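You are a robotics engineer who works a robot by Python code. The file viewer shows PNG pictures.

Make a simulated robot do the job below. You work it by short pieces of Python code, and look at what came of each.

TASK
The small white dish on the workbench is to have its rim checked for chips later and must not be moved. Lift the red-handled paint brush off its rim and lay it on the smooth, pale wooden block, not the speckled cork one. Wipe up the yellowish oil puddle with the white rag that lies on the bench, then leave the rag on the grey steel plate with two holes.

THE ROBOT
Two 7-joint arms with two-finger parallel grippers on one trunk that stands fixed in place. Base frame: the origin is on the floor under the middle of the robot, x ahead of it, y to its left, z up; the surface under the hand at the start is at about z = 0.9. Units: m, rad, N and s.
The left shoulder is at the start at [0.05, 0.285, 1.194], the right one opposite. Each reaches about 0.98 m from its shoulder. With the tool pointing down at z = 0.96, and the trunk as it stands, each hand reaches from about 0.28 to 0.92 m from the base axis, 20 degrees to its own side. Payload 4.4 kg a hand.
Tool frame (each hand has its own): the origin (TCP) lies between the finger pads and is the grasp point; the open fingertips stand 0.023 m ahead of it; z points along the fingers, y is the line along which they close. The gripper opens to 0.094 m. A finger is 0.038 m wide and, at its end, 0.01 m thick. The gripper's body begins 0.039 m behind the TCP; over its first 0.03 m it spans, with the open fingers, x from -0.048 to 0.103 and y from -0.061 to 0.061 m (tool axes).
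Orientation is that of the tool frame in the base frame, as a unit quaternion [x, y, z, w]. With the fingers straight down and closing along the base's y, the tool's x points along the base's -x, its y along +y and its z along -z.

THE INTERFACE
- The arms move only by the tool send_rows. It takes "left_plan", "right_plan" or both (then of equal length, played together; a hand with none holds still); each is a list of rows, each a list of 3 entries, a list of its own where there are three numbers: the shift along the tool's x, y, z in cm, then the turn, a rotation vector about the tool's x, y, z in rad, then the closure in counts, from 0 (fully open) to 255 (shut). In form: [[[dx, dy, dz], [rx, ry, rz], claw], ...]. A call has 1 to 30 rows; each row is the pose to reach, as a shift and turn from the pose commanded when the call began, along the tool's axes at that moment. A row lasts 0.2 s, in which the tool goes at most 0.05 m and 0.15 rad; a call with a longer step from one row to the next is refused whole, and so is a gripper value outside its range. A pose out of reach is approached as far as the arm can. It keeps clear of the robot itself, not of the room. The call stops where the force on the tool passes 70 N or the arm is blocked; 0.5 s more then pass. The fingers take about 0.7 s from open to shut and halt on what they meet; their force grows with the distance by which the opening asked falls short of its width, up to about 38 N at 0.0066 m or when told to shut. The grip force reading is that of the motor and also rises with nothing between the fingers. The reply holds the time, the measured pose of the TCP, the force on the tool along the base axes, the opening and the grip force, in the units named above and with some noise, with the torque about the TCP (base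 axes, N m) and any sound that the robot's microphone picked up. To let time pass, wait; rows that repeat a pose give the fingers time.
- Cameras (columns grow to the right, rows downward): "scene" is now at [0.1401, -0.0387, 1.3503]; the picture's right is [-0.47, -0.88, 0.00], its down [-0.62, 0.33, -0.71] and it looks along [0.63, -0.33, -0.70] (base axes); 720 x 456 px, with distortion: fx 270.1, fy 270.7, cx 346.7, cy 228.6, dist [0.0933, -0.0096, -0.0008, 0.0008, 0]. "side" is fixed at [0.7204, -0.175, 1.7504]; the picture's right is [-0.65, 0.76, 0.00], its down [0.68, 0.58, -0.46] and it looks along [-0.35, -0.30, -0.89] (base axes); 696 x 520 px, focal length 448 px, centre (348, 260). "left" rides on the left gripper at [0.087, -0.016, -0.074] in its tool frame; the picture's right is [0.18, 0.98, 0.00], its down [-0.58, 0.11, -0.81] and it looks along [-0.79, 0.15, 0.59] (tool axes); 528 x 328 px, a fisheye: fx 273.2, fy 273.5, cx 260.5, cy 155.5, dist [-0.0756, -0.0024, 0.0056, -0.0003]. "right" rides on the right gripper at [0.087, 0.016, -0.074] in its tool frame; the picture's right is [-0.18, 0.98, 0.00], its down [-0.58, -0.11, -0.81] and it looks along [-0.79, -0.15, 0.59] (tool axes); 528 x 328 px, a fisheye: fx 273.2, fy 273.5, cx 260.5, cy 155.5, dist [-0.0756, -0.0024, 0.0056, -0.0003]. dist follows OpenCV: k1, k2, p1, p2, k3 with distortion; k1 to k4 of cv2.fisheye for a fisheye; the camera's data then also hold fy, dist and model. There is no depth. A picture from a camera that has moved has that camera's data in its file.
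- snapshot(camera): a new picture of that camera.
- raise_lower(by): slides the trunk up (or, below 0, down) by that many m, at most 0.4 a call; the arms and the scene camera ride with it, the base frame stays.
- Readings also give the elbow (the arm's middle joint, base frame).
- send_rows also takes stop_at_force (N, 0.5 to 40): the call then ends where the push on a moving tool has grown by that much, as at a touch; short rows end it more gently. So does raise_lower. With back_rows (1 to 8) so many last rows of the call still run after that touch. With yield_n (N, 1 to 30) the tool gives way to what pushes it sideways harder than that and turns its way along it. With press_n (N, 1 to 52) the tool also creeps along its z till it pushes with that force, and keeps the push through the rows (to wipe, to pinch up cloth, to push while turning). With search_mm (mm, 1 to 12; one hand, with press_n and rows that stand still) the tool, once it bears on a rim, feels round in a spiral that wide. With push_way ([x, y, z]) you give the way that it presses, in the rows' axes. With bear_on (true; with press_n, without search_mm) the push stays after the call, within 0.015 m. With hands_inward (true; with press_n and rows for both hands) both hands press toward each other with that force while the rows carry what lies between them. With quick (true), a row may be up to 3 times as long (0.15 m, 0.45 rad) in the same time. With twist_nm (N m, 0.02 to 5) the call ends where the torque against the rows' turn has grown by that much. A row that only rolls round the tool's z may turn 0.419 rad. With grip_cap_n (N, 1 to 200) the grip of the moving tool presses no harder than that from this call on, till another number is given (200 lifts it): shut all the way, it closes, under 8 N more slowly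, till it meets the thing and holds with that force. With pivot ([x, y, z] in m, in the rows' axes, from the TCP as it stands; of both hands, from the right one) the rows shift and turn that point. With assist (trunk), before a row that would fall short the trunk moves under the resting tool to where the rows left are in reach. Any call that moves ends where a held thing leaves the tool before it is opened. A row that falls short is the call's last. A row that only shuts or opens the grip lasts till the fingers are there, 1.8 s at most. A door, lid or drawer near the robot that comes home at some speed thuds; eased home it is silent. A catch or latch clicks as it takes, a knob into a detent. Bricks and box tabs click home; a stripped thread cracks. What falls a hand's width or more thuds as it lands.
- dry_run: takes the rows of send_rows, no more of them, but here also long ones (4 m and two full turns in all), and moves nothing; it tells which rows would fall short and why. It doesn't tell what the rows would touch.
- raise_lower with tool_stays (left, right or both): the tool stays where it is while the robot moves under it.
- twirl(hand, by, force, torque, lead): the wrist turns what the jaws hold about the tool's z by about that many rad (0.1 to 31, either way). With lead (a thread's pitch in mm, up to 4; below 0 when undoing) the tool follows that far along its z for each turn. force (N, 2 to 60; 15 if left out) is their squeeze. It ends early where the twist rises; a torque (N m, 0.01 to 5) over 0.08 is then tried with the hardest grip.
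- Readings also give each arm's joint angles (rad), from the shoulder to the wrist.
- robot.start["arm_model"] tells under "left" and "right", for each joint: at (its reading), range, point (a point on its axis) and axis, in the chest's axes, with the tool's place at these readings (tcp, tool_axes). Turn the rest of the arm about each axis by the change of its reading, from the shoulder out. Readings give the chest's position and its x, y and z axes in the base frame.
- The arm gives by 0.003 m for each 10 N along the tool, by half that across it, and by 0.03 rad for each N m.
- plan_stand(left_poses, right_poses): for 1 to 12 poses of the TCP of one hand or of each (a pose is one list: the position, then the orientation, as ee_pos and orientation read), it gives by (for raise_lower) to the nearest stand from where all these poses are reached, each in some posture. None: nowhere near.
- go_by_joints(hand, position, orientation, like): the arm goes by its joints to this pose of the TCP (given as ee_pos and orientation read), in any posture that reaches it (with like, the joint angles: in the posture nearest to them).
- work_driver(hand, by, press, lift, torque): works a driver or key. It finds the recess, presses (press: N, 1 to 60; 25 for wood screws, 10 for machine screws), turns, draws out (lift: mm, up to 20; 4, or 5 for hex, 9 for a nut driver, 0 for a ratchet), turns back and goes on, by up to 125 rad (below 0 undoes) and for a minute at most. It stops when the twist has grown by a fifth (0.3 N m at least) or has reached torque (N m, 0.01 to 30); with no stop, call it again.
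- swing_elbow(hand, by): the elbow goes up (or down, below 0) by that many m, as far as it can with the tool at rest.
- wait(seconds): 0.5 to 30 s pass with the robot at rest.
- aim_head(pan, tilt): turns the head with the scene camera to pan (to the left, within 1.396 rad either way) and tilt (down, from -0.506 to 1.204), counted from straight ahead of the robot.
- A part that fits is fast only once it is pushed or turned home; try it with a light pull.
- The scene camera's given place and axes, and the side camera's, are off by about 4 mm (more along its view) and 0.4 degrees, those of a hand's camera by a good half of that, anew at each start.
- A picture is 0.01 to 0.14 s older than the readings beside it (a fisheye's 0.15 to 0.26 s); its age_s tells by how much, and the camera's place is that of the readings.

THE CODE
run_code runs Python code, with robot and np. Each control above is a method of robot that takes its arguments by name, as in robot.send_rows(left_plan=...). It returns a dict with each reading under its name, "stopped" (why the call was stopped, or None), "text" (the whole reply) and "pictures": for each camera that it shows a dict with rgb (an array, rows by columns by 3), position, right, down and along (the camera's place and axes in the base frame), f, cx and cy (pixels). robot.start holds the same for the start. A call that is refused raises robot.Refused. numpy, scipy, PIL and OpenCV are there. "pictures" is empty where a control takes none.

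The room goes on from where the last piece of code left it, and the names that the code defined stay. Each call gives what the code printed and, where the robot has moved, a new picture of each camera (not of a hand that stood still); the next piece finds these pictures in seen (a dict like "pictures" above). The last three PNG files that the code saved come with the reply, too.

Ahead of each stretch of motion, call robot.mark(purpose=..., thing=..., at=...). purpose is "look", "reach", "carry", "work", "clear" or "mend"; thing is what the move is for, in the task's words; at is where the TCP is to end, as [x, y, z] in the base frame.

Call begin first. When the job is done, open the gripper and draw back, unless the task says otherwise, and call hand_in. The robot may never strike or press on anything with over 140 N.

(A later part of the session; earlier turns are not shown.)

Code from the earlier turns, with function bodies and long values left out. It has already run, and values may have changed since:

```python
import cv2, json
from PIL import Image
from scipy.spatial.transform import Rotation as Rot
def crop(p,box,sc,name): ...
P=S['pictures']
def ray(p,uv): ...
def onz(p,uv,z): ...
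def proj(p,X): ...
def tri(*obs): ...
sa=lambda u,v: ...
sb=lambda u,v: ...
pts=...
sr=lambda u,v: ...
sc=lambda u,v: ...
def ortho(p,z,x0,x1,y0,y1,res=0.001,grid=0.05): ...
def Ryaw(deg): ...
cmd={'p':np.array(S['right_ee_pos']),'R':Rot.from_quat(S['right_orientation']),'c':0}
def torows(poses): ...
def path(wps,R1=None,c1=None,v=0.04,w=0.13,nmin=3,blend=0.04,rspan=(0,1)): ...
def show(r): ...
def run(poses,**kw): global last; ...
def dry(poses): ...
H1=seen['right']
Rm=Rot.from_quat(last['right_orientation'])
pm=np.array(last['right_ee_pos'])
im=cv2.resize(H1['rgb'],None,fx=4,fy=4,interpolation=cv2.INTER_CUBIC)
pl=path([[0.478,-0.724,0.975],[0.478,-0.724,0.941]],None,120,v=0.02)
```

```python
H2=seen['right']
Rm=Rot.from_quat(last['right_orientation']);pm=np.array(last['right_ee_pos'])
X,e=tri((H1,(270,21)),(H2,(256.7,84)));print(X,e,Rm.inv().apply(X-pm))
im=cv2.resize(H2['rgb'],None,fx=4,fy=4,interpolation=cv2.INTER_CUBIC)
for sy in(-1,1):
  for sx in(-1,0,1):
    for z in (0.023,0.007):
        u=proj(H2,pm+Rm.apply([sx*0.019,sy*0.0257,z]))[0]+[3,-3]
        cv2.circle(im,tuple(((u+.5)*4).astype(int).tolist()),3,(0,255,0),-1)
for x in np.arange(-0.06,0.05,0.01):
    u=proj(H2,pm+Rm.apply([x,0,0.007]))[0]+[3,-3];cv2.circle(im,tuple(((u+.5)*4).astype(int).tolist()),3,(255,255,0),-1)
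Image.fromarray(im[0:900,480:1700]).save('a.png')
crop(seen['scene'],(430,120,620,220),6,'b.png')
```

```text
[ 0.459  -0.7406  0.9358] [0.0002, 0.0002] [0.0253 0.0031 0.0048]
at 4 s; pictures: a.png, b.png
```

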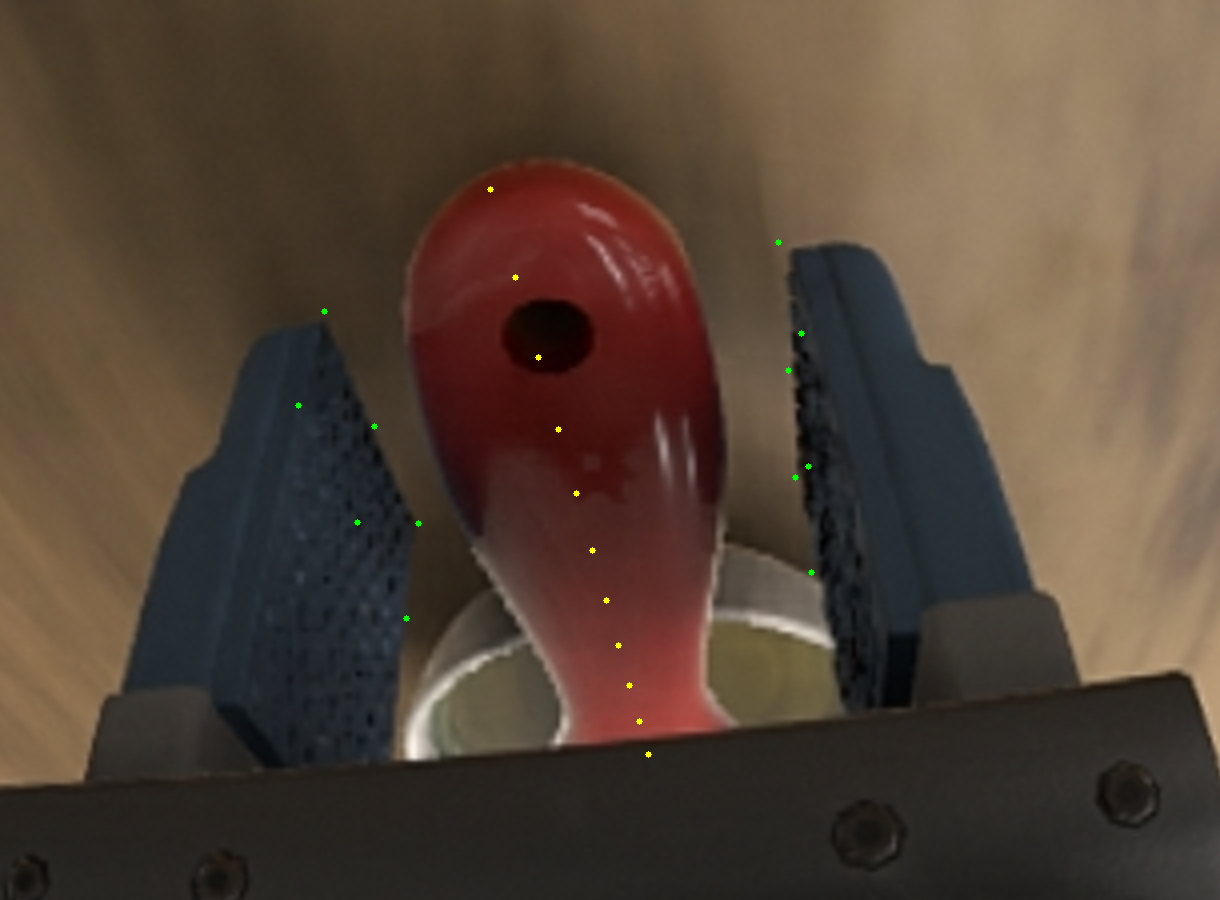

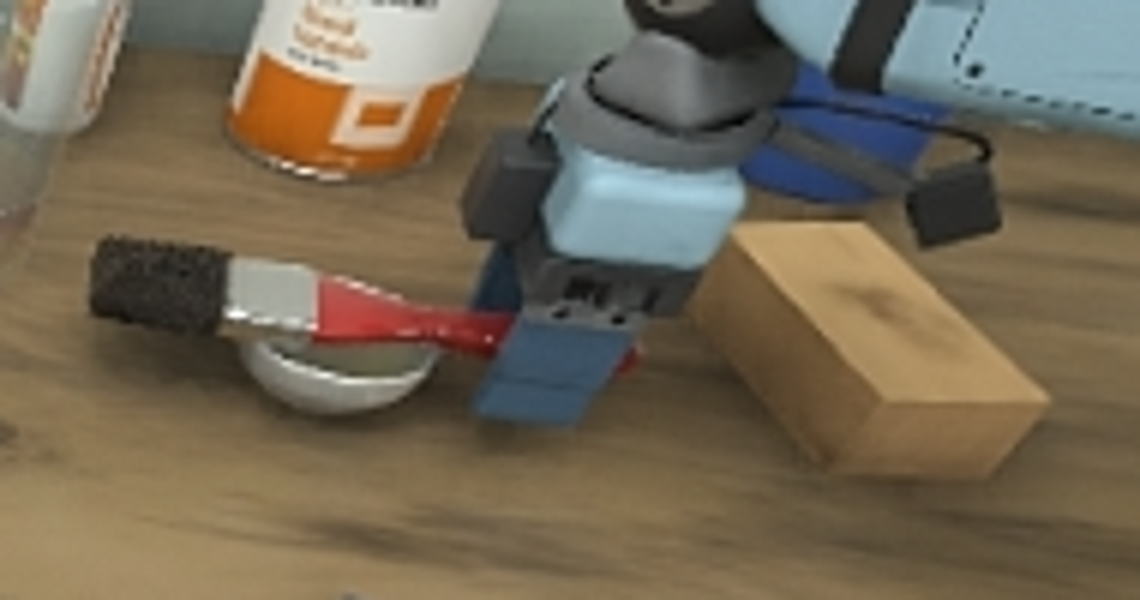

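```python
p=cmd['p']+cmd['R'].apply([0,0.001,0.002])
r=run([(p,cmd['R'],c) for c in (145,165,180,195,225,255)])
```

```text
stopped: None t 5.5
  ee_pos [0.478, -0.7246, 0.9393]
  orientation [-0.392, 0.92, 0.001, 0.0]
  ft_force [-0.3, 0.3, -0.7]
  wrist_torque [-0.02, 0.01, -0.02]
  finger_gap 0.0303
  finger_force 37.6
  joint angles [0.688, 1.517, -0.864, 1.529, 1.536, -1.393, -0.805]
  elbow [0.0849, -0.7028, 1.1739]
["right joints allow a turn about the tool's z of: [3.665, -2.094]", 'chest position: [0.0006, 0.0004, 1.192]']
at 6 s; pictures: scene, right, side
```

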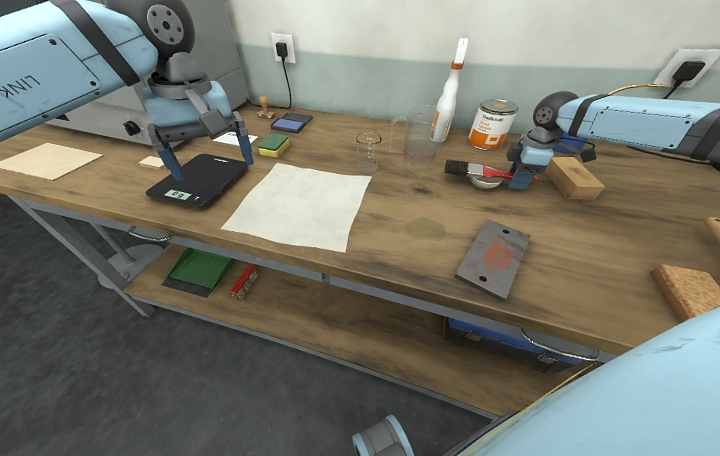

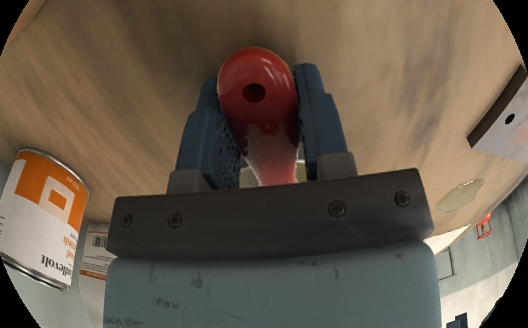

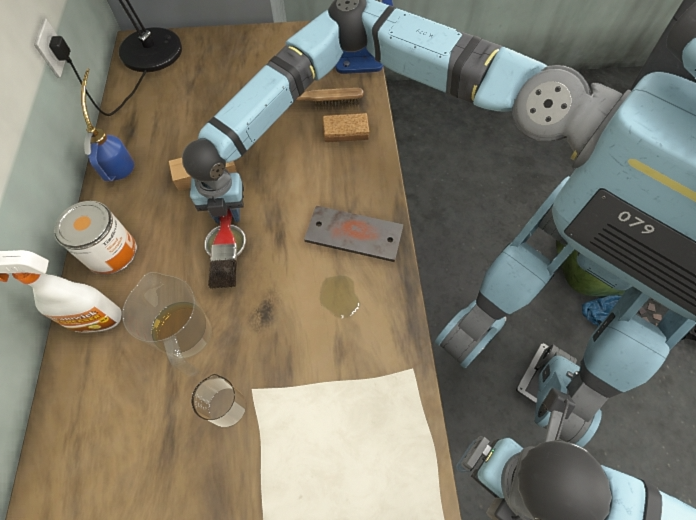

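```python
robot.mark(purpose="carry",thing="red-handled paint brush",at=[0.344,-0.813,0.95])
r=run(path([cmd['p']+[0,0,0.055]],v=0.02))
crop(robot.snapshot(camera='scene')['pictures']['scene'],(430,100,620,220),6,'b.png')
```

```text
stopped: None t 6.8
  ee_pos [0.4763, -0.7238, 0.9937]
  orientation [-0.392, 0.92, 0.0, -0.001]
  ft_force [0.3, -0.1, -1.6]
  wrist_torque [-0.04, 0.06, -0.01]
  finger_gap 0.0303
  finger_force 37.7
  joint angles [0.74, 1.543, -0.806, 1.553, 1.55, -1.504, -0.801]
  elbow [0.0782, -0.7025, 1.1841]
["right joints allow a turn about the tool's z of: [3.665, -2.094]", 'chest position: [0.0007, 0.0002, 1.192]']
at 7 s; pictures: scene, right, side, b.png
```

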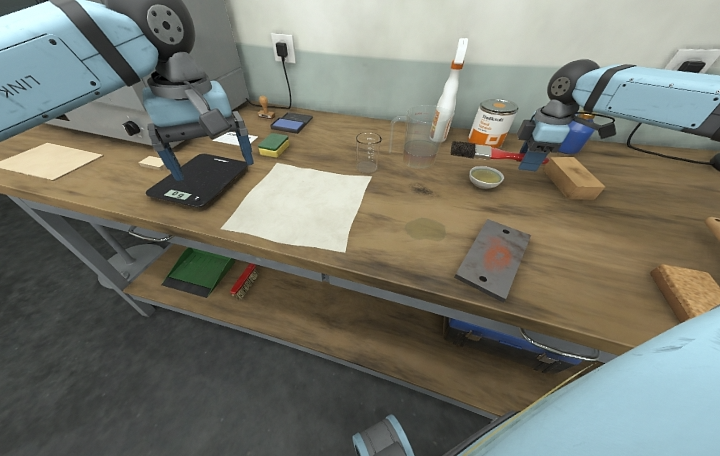

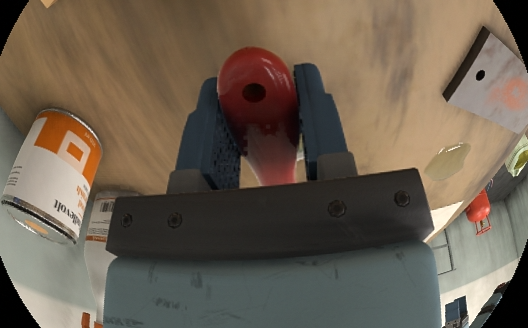

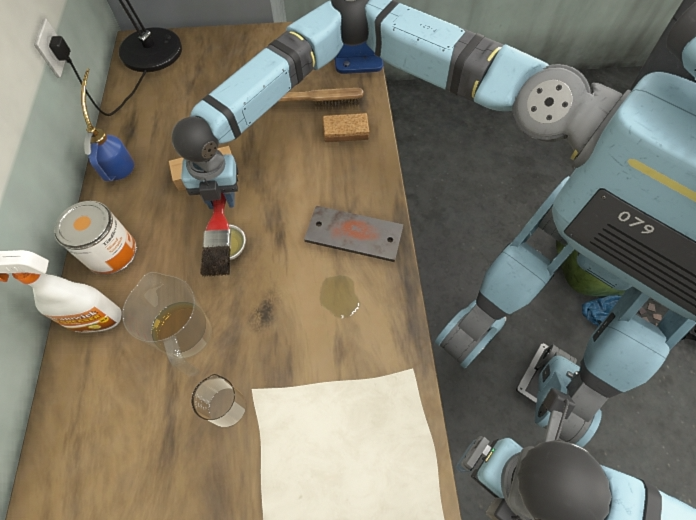

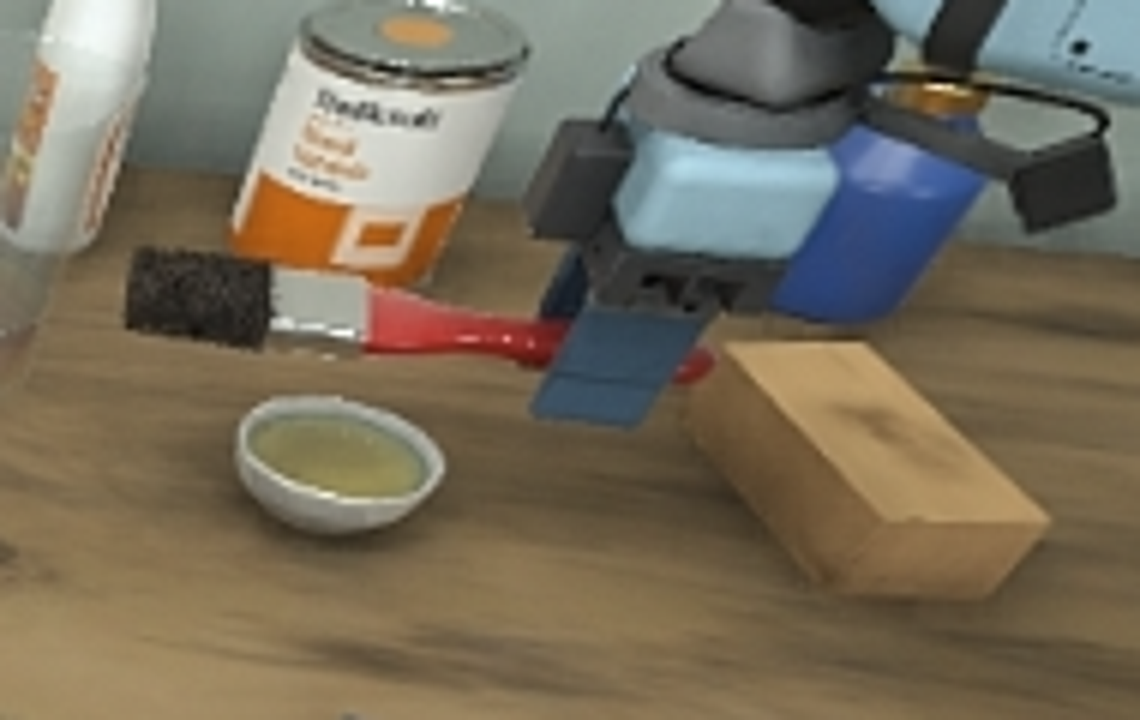

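```python
pl=path([[0.343,-0.813,0.994],[0.343,-0.813,0.972]],Ryaw(-30.2),v=0.03,w=0.13,rspan=(0,0.92),blend=0.02)
print(len(pl))
r=run(pl)
crop(robot.snapshot(camera='scene')['pictures']['scene'],(500,110,690,230),6,'b.png')
crop(robot.snapshot(camera='side')['pictures']['side'],(140,100,300,220),6,'a.png')
```

```text
13
stopped: None t 9.9
  ee_pos [0.3424, -0.8122, 0.9724]
  orientation [0.259, 0.966, 0.0, 0.002]
  ft_force [0.0, -0.6, -0.8]
  wrist_torque [0.03, 0.06, -0.01]
  finger_gap 0.0303
  finger_force 37.4
  joint angles [0.679, 1.869, -1.101, 1.578, 1.817, -1.178, 0.244]
  elbow [-0.0083, -0.6915, 1.2826]
["right joints allow a turn about the tool's z of: [2.793, -3.142]", 'chest position: [0.0005, 0.0004, 1.1925]']
at 10 s; pictures: scene, right, side, b.png, a.png
```

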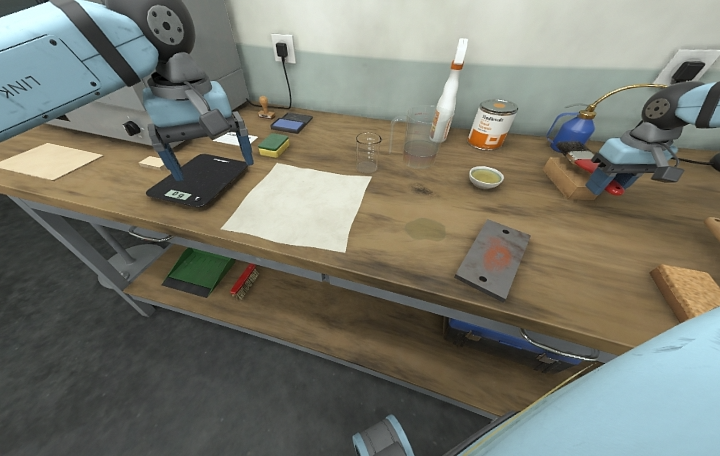

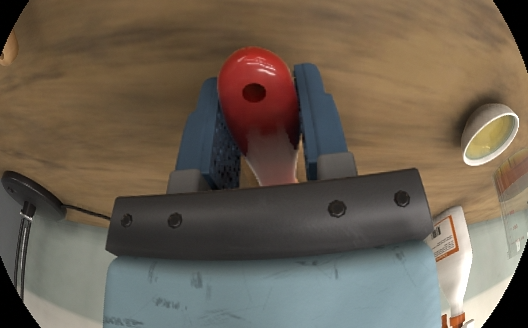

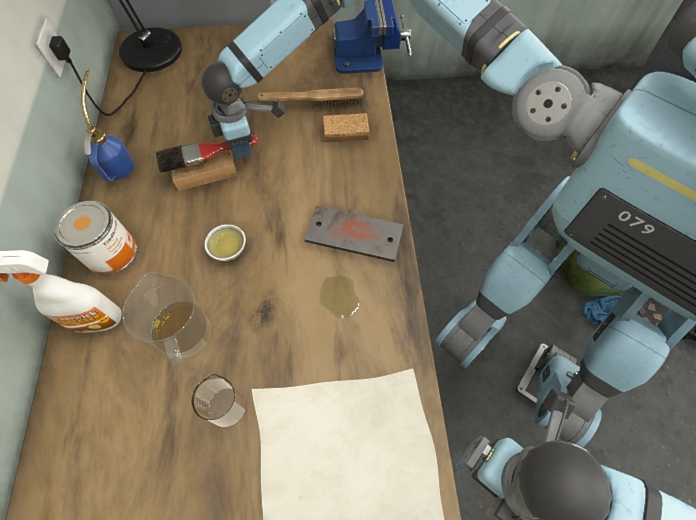

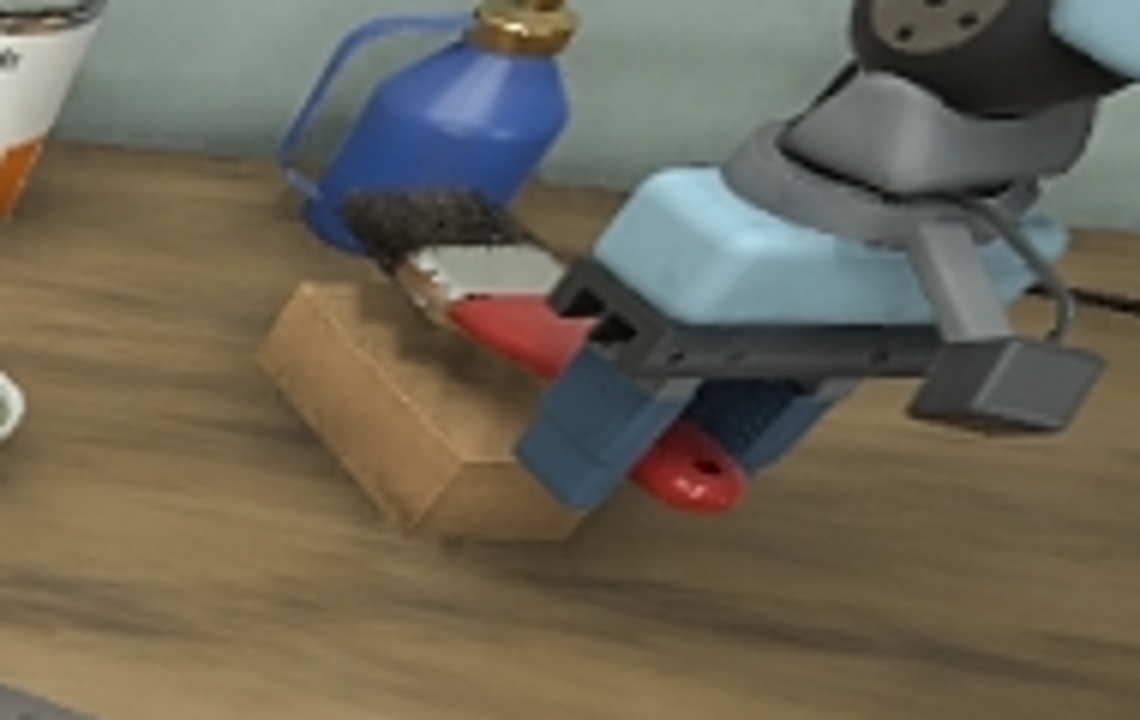

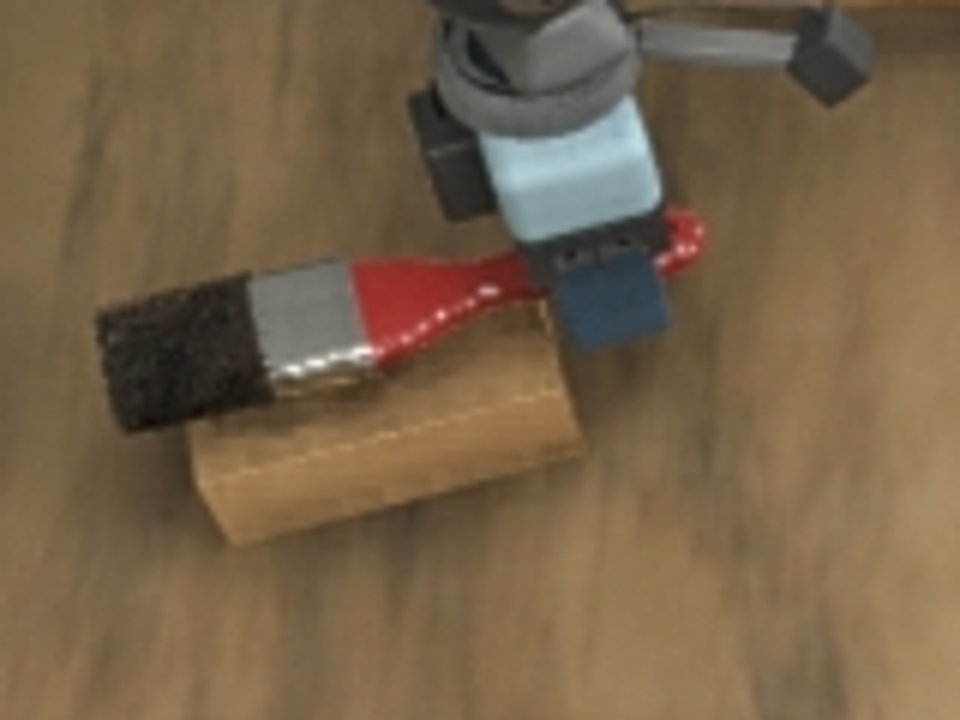

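```python
A=lambda u,v:(seen['side'],(140+u/6-.5,100+v/6-.5));B=lambda u,v:(seen['scene'],(500+u/6-.5,110+v/6-.5))
c=np.mean([tri(sa(*pts[k][0]),sb(*pts[k][1]))[0] for k in ['blk1','blk2','blk3','blk4']],0)
Rb=Rot.from_euler('z',-30.2,degrees=True).inv()
for k in ['blk1','blk2','blk3','blk4']: print(k,Rb.apply(tri(sa(*pts[k][0]),sb(*pts[k][1]))[0]-c))
for k,a,b in [('tip front',(580,351),(515,452)),('tip back',(671,329),(573,510)),('fer/red near',(370,349),(450,303)),('fer near',(268,372),(415,250)),('blk3',(566,390),(463,460)),('blk4',(198,481),(304,284))]:
    X,e=tri(A(*a),B(*b));print(k,X,Rb.apply(X-c),e)
Rm=Rot.from_quat(last['right_orientation']);pm=np.array(last['right_ee_pos'])
print(pm+Rm.apply([-0.019,0.024,0.023]),pm+Rm.apply([0.019,0.024,0.023]))
z=tri(A(370,349),B(450,303))[0][2]
for uv in [(351,262),(372,353),(248,275),(268,374)]: print(Rb.apply(onz(*A(*uv),z)-c))
for k in ['blk1','blk2','blk3','blk4']: print(k,Rb.apply(onz(*sa(*pts[k][0]),c[2])-c))
```

```text
blk1 [ 0.0712 -0.0329 -0.0018]
blk2 [-0.0714 -0.0278  0.0012]
blk3 [-0.0711  0.0325  0.0012]
blk4 [ 0.0713  0.0282 -0.0007]
tip front [ 0.3682 -0.8149  0.937 ] [-0.0804  0.0247  0.0115] [0.0024, 0.0024]
tip back [ 0.3365 -0.798   0.9351] [-0.1162  0.0234  0.0096] [0.0019, 0.0019]
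fer/red near [ 0.4308 -0.8537  0.9617] [-0.0067  0.0227  0.0362] [0.0044, 0.0044]
fer near [ 0.4624 -0.8732  0.9649] [0.0304 0.0217 0.0394] [0.0028, 0.0028]
blk3 [ 0.3803 -0.8132  0.9262] [-0.0707  0.0323  0.0007] [0.0025, 0.0025]
blk4 [ 0.5005 -0.8885  0.9253] [ 0.071   0.0277 -0.0002] [0.0023, 0.0023]
[ 0.3709 -0.8009  0.9495] [ 0.338  -0.7819  0.9494]
[-0.0086 -0.0278  0.0362]
[-0.0077  0.0189  0.0362]
[ 0.0296 -0.0344  0.0362]
[0.0308 0.016  0.0362]
blk1 [ 0.0706 -0.0341  0.    ]
blk2 [-0.0721 -0.0331  0.    ]
blk3 [-0.0716  0.0285  0.    ]
blk4 [0.0711 0.0266 0.    ]
at 10 s; pictures: none, as the robot has not moved
```

```python
p0=cmd['p'].copy();p1=p0+Rb.inv().apply([0.002,0.001,0]);R1=Ryaw(-28.7)
pl=[(np.r_[(p0[:2]+p1[:2])/2,0.968],Ryaw(-29.4),255),(np.r_[p1[:2],0.964],R1,255),(np.r_[p1[:2],0.961],R1,255)]+[(np.r_[p1[:2],z],R1,255) for z in np.arange(0.9595,0.943,-0.0015)]
r=run(pl,stop_at_force=1.8)
crop(robot.snapshot(camera='scene')['pictures']['scene'],(500,110,690,230),6,'b.png')
crop(robot.snapshot(camera='side')['pictures']['side'],(140,100,300,220),6,'a.png')
```

```text
stopped: stopped in row 13 (right hand): the force on the tool changed by as much as was asked; the commanded pose now lies on the row's line, as far along as the tool got t 12.9
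  ee_pos [0.3445, -0.8119, 0.949]
  orientation [0.25, 0.968, 0.0, 0.002]
  ft_force [0.4, 0.1, -0.2]
  wrist_torque [-0.03, 0.03, 0.03]
  finger_gap 0.0303
  finger_force 37.8
  joint angles [0.667, 1.841, -1.126, 1.564, 1.806, -1.14, 0.23]
  elbow [-0.0021, -0.6947, 1.2706]
["right joints allow a turn about the tool's z of: [2.793, -3.142]", 'chest position: [0.0006, 0.0005, 1.1925]', "stopped in row 13 (right hand): the force on the tool changed by as much as was asked; the commanded pose now lies on the row's line, as far along as the tool got"]
at 13 s; pictures: scene, right, side, b.png, a.png
```

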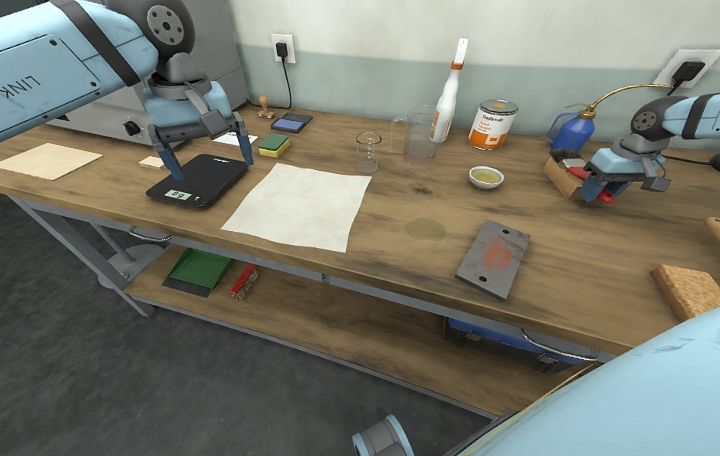

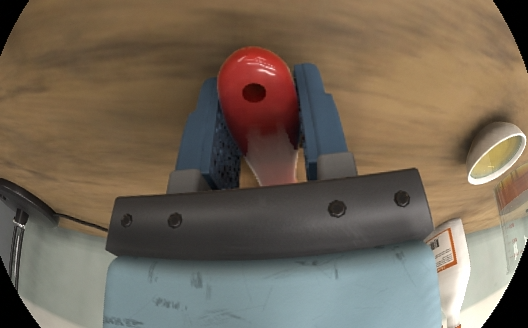

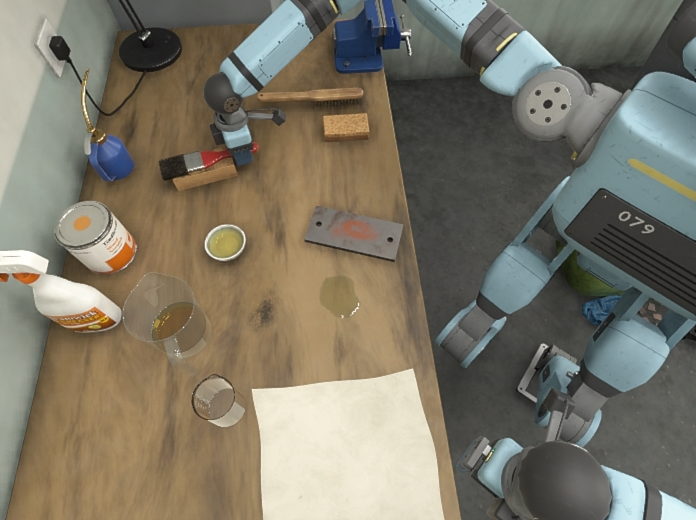

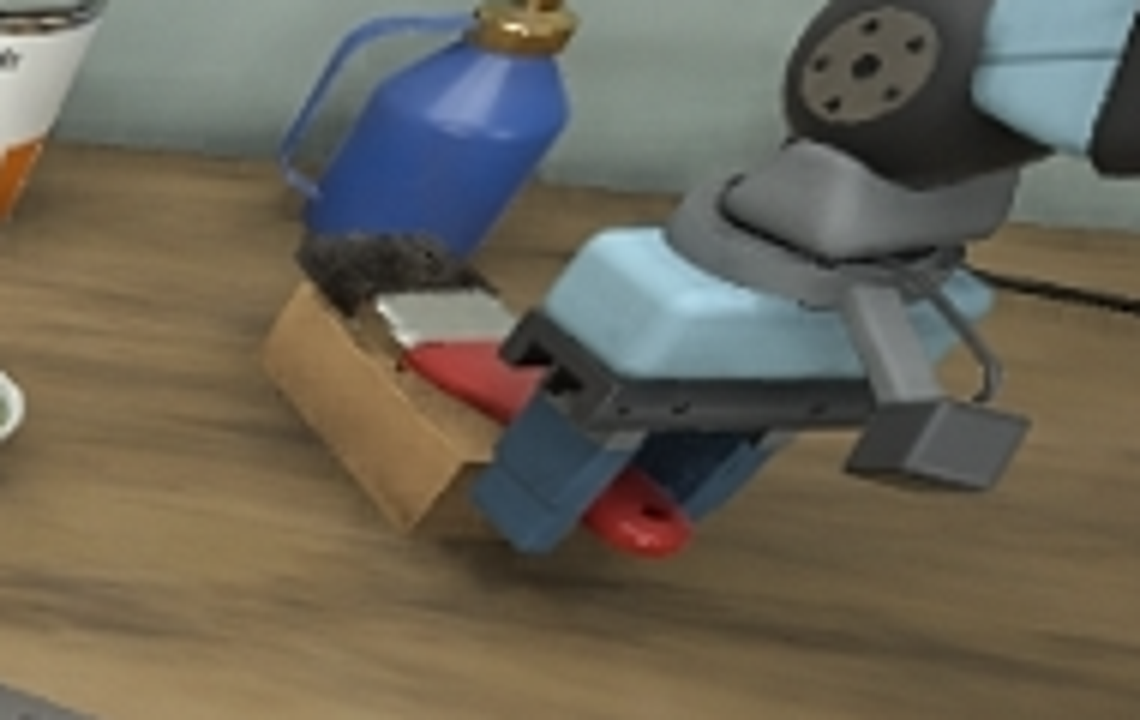

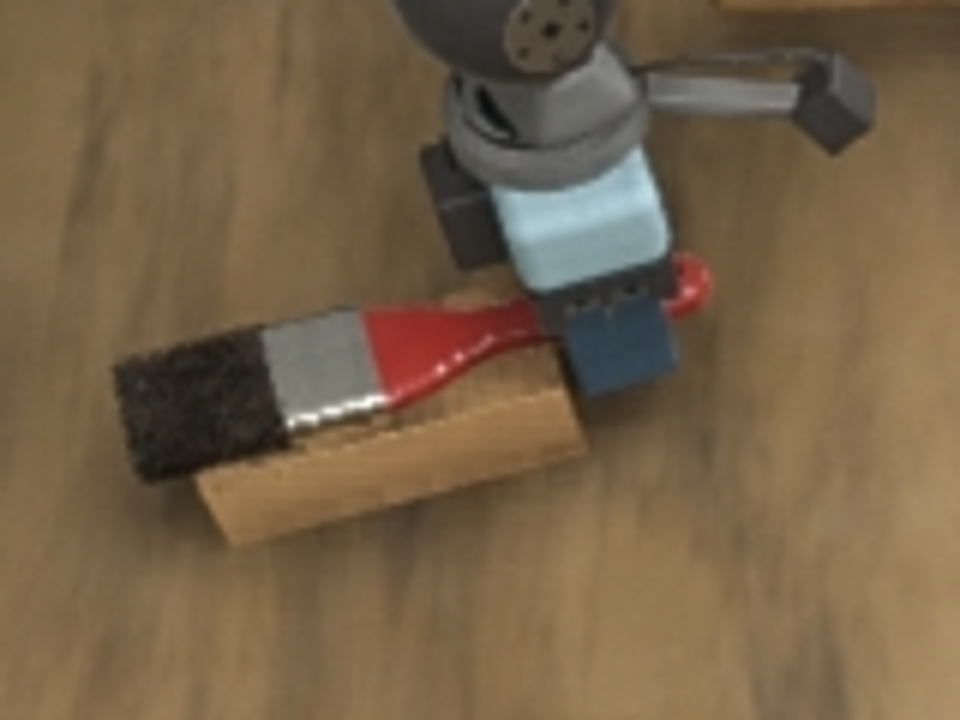

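```python
robot.mark(purpose="clear",thing="red-handled paint brush",at=[0.3445,-0.812,1.0])
p=cmd['p'].copy();R=cmd['R']
pl=[(p,R,170),(p,R,140),(p+[0,0,0.002],R,110),(p+[0,0,0.012],R,100),(p+[0,0,0.032],R,95),(p+[0,0,0.052],R,90)]
r=run(pl)
sd=r['pictures']['side'] if 'side' in r['pictures'] else robot.snapshot(camera='side')['pictures']['side']
crop(sd,(140,100,300,220),6,'a.png')
robot.mark(purpose="reach",thing="white rag",at=[0.692,-0.205,0.922])
pl=path([[0.352,-0.80,1.04],[0.692,-0.205,1.03],[0.692,-0.205,0.945]],Ryaw(0),50,v=0.046,blend=0.06)
print(len(pl))
r=run(pl)
```

```text
stopped: None t 14.7
  ee_pos [0.3454, -0.8124, 1.0014]
  orientation [0.246, 0.969, -0.001, 0.002]
  ft_force [0.7, 0.8, -0.3]
  wrist_torque [0.0, -0.05, 0.0]
  finger_gap 0.0611
  finger_force 0.1
  joint angles [0.689, 1.888, -1.052, 1.583, 1.824, -1.237, 0.22]
  elbow [-0.0144, -0.6863, 1.2889]
["right joints allow a turn about the tool's z of: [2.793, -3.142]", 'chest position: [0.0007, 0.0003, 1.1925]']
19
stopped: None t 18.9
  ee_pos [0.6902, -0.2056, 0.9463]
  orientation [-0.001, 1.0, 0.001, 0.0]
  ft_force [0.3, 0.5, -0.4]
  wrist_torque [-0.02, 0.01, 0.01]
  finger_gap 0.0763
  finger_force 0.0
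  joint angles [1.223, 0.531, -1.229, 1.408, 1.25, -1.674, 0.806]
  elbow [0.4019, -0.4811, 1.0728]
["right joints allow a turn about the tool's z of: [2.443, -3.84]", 'chest position: [0.0005, 0.0004, 1.1925]']
at 19 s; pictures: scene, right, side, a.png
```

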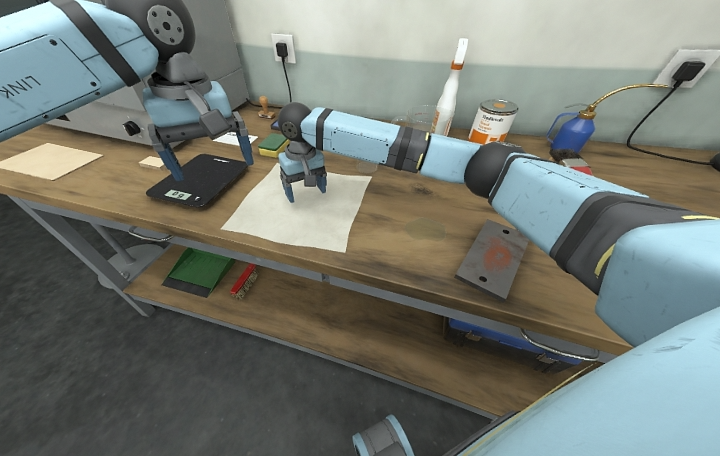

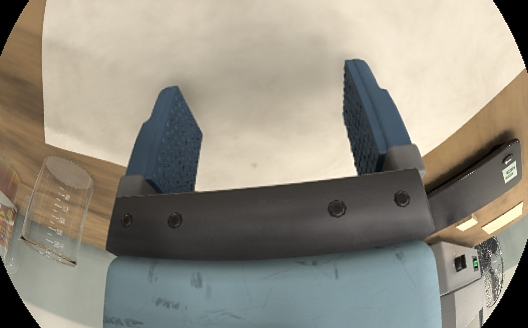

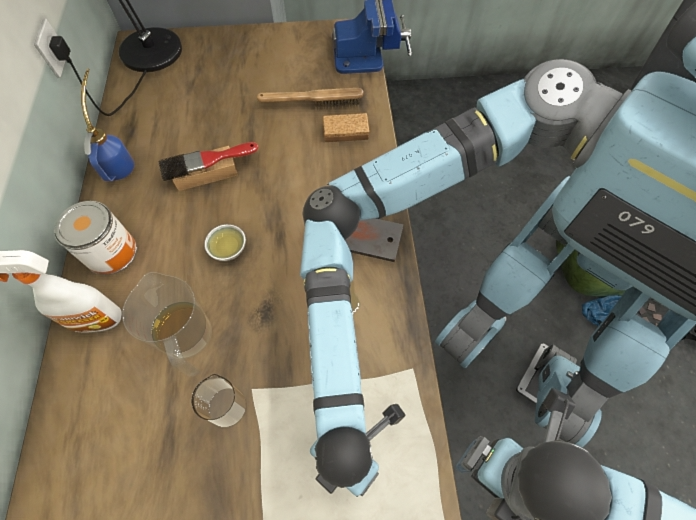

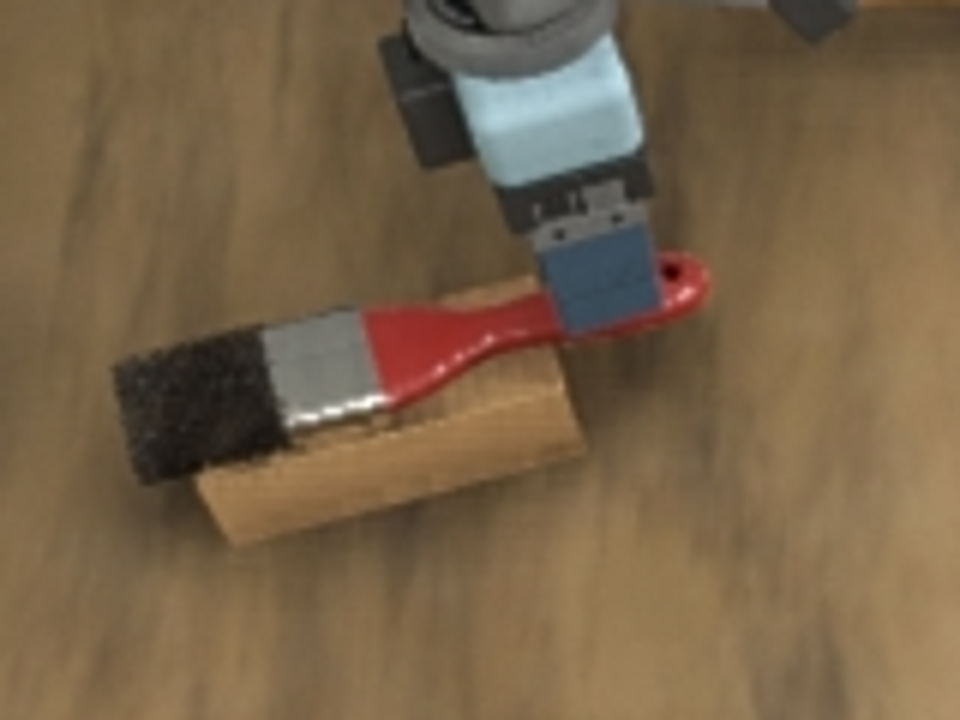

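```python
p=cmd['p'].copy();R=cmd['R']
pl=[(np.r_[p[:2],z],R,50) for z in [0.940,0.935,0.930,0.927,0.924,0.922,0.920,0.918,0.916,0.914,0.912,0.910]]
r=run(pl,stop_at_force=3)
```

```text
stopped: stopped in row 7 (right hand): the force on the tool changed by as much as was asked; the commanded pose now lies on the row's line, as far along as the tool got t 20.8
  ee_pos [0.6904, -0.2053, 0.9252]
  orientation [-0.001, 1.0, 0.001, 0.0]
  ft_force [0.6, 0.3, -0.2]
  wrist_torque [0.0, -0.03, -0.03]
  finger_gap 0.0737
  finger_force 0.1
  joint angles [1.208, 0.529, -1.253, 1.396, 1.243, -1.637, 0.803]
  elbow [0.4019, -0.4812, 1.0662]
["right joints allow a turn about the tool's z of: [2.269, -3.84]", 'chest position: [0.0005, 0.0004, 1.1918]', "stopped in row 7 (right hand): the force on the tool changed by as much as was asked; the commanded pose now lies on the row's line, as far along as the tool got"]
at 21 s; pictures: scene, right, side
```

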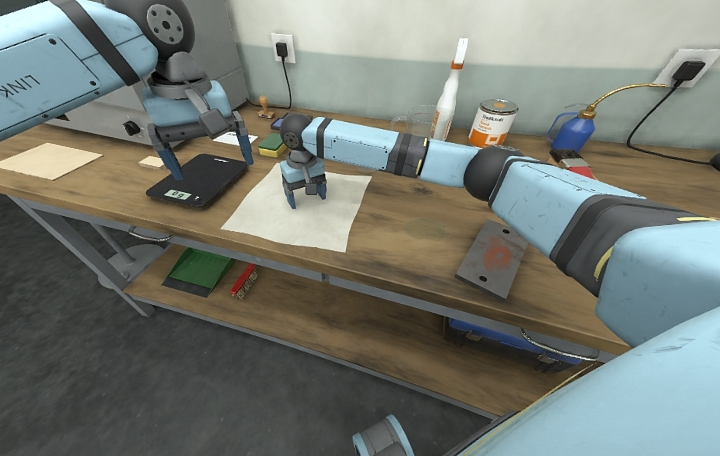

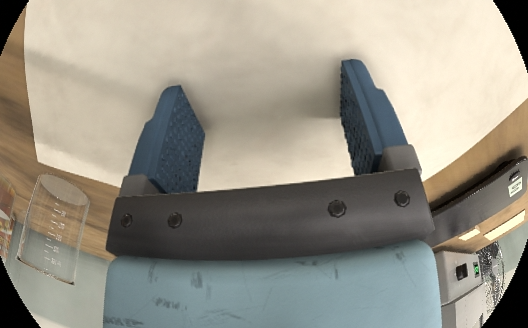

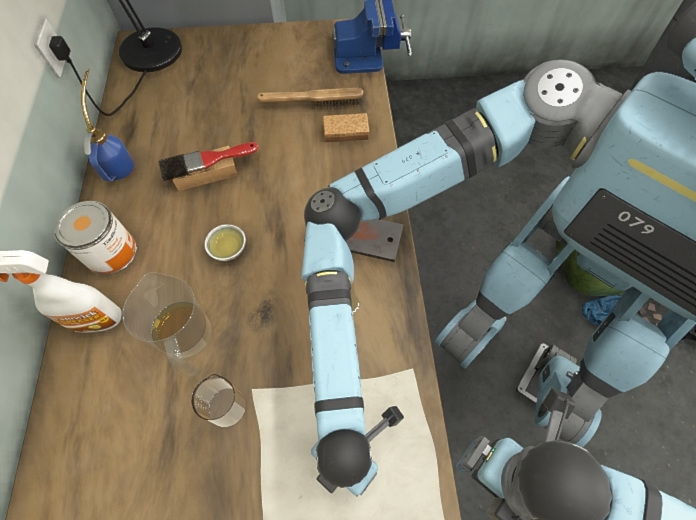

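```python
p=cmd['p'].copy();R=cmd['R']
r=run([(p,R,c) for c in (50,50,50,255)],press_n=6)
crop(robot.snapshot(camera='scene')['pictures']['scene'],(200,100,400,260),5,'b.png')
```

```text
stopped: None t 26.6
  ee_pos [0.692, -0.2053, 0.9246]
  orientation [-0.001, 1.0, 0.002, 0.0]
  ft_force [0.8, -0.3, 5.4]
  wrist_torque [-0.03, -0.02, 0.02]
  finger_gap 0.0057
  finger_force 3.7
  joint angles [1.204, 0.527, -1.248, 1.395, 1.239, -1.637, 0.803]
  elbow [0.4008, -0.4801, 1.065]
["right joints allow a turn about the tool's z of: [2.269, -3.84]", 'chest position: [-0.0002, 0.0001, 1.1929]']
at 27 s; pictures: scene, right, side, b.png
```

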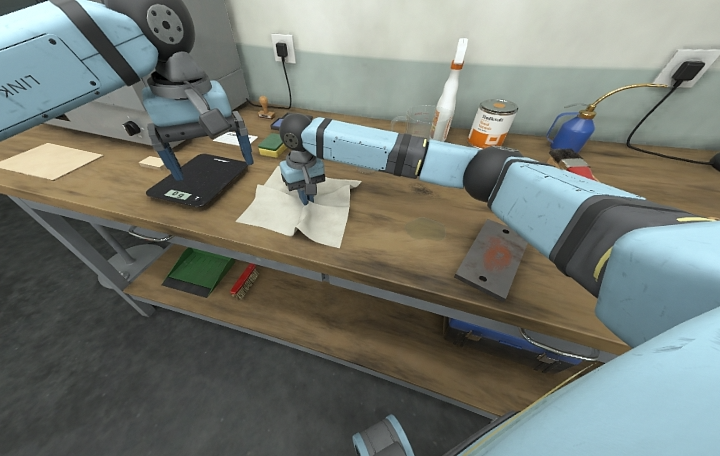

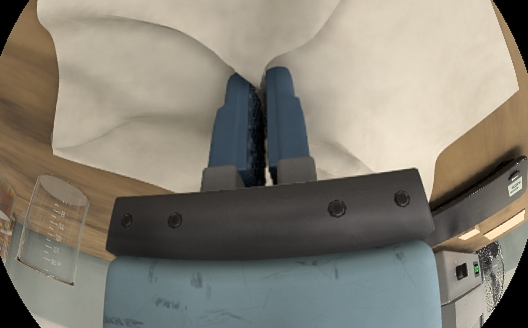

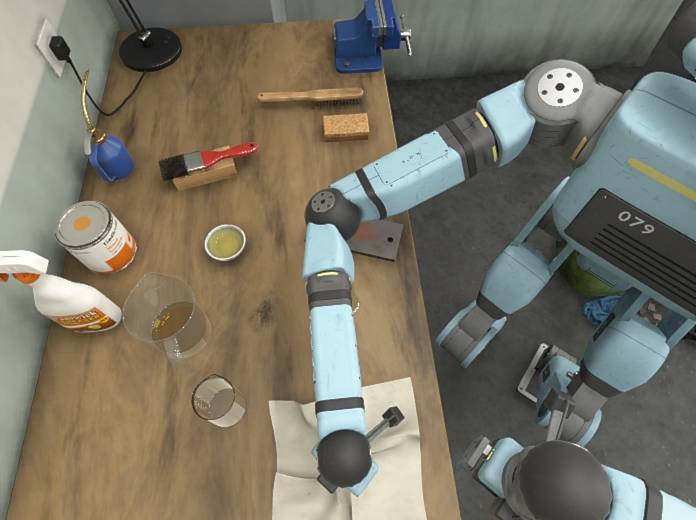

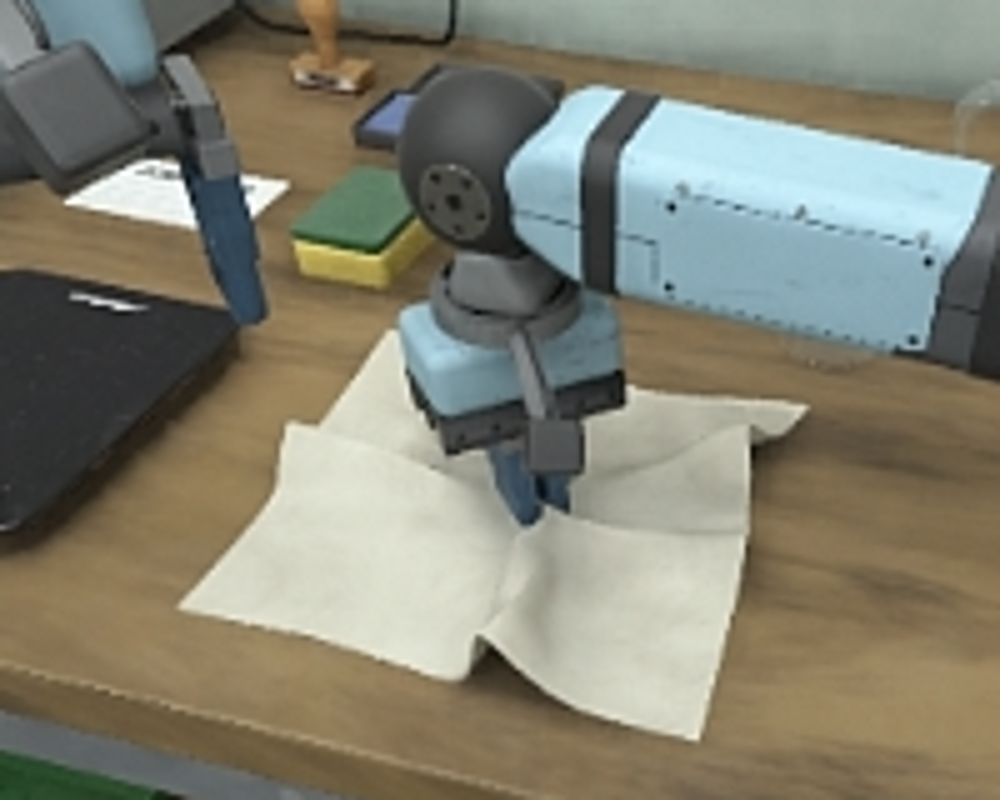

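```python
robot.mark(purpose="carry",thing="white rag",at=[0.46,-0.415,0.93])
pl=path([[0.688,-0.21,1.02],[0.58,-0.305,1.12]],Ryaw(-20),v=0.03,blend=0.05,rspan=(0.3,1))
print(len(pl));dry(pl)
r=run(pl)
crop(robot.snapshot(camera='scene')['pictures']['scene'],(230,60,480,260),4,'b.png')
```

```text
11
every row is in reach
stopped: None t 29.4
  ee_pos [0.5775, -0.3031, 1.1161]
  orientation [0.174, 0.985, -0.002, 0.001]
  ft_force [0.8, -0.6, -0.1]
  wrist_torque [-0.01, -0.01, 0.05]
  finger_gap 0.0024
  finger_force 38.2
  joint angles [1.513, 0.894, -1.281, 1.819, 1.593, -1.819, 1.269]
  elbow [0.3283, -0.5998, 1.179]
["right joints allow a turn about the tool's z of: [1.745, -4.189]", 'chest position: [0.0002, 0.0004, 1.1908]']
at 30 s; pictures: scene, right, side, b.png
```

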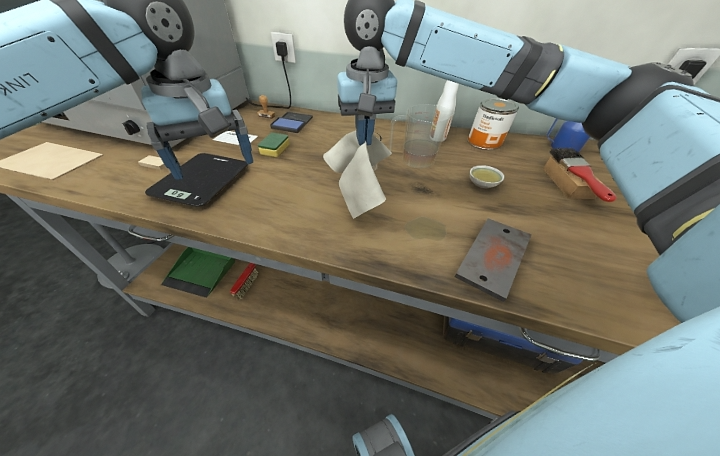

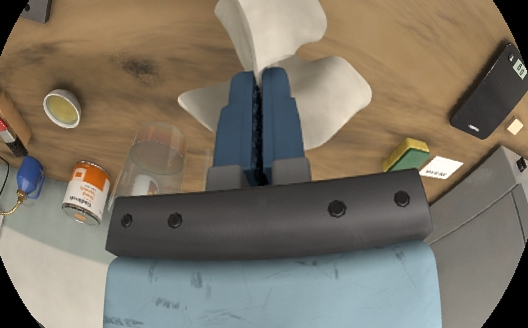

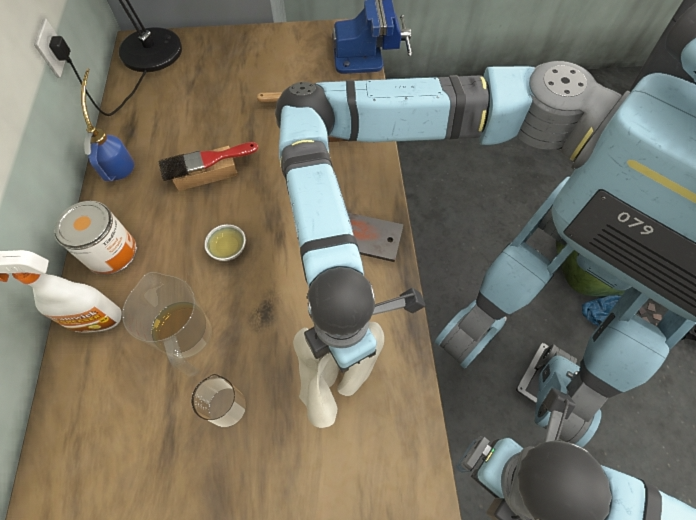

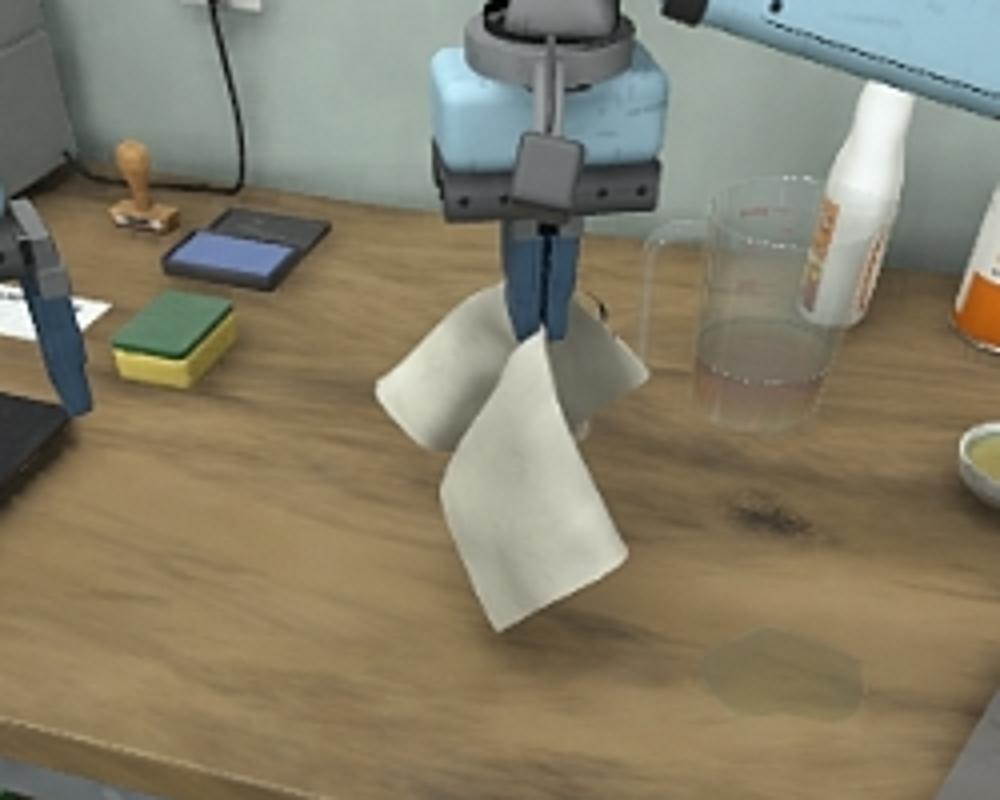

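```python
ims=[ortho(q,0.90,0.22,0.60,-0.66,-0.30,res=0.0008,grid=0.04) for q in (P['side'],P['scene'],P['right'])]
Image.fromarray(np.hstack(ims)).save('a.png')
ims=[ortho(q,0.90,0.22,0.60,-0.66,-0.30,res=0.0008,grid=0.04) for q in (H1,seen['right'],seen['scene'])]
Image.fromarray(np.hstack(ims)).save('b.png')
L=robot.snapshot(camera='left')['pictures']['left'];crop(L,(0,0,528,328),2,'c.png')
```

```text
at 33 s; pictures: a.png, b.png, c.png
```

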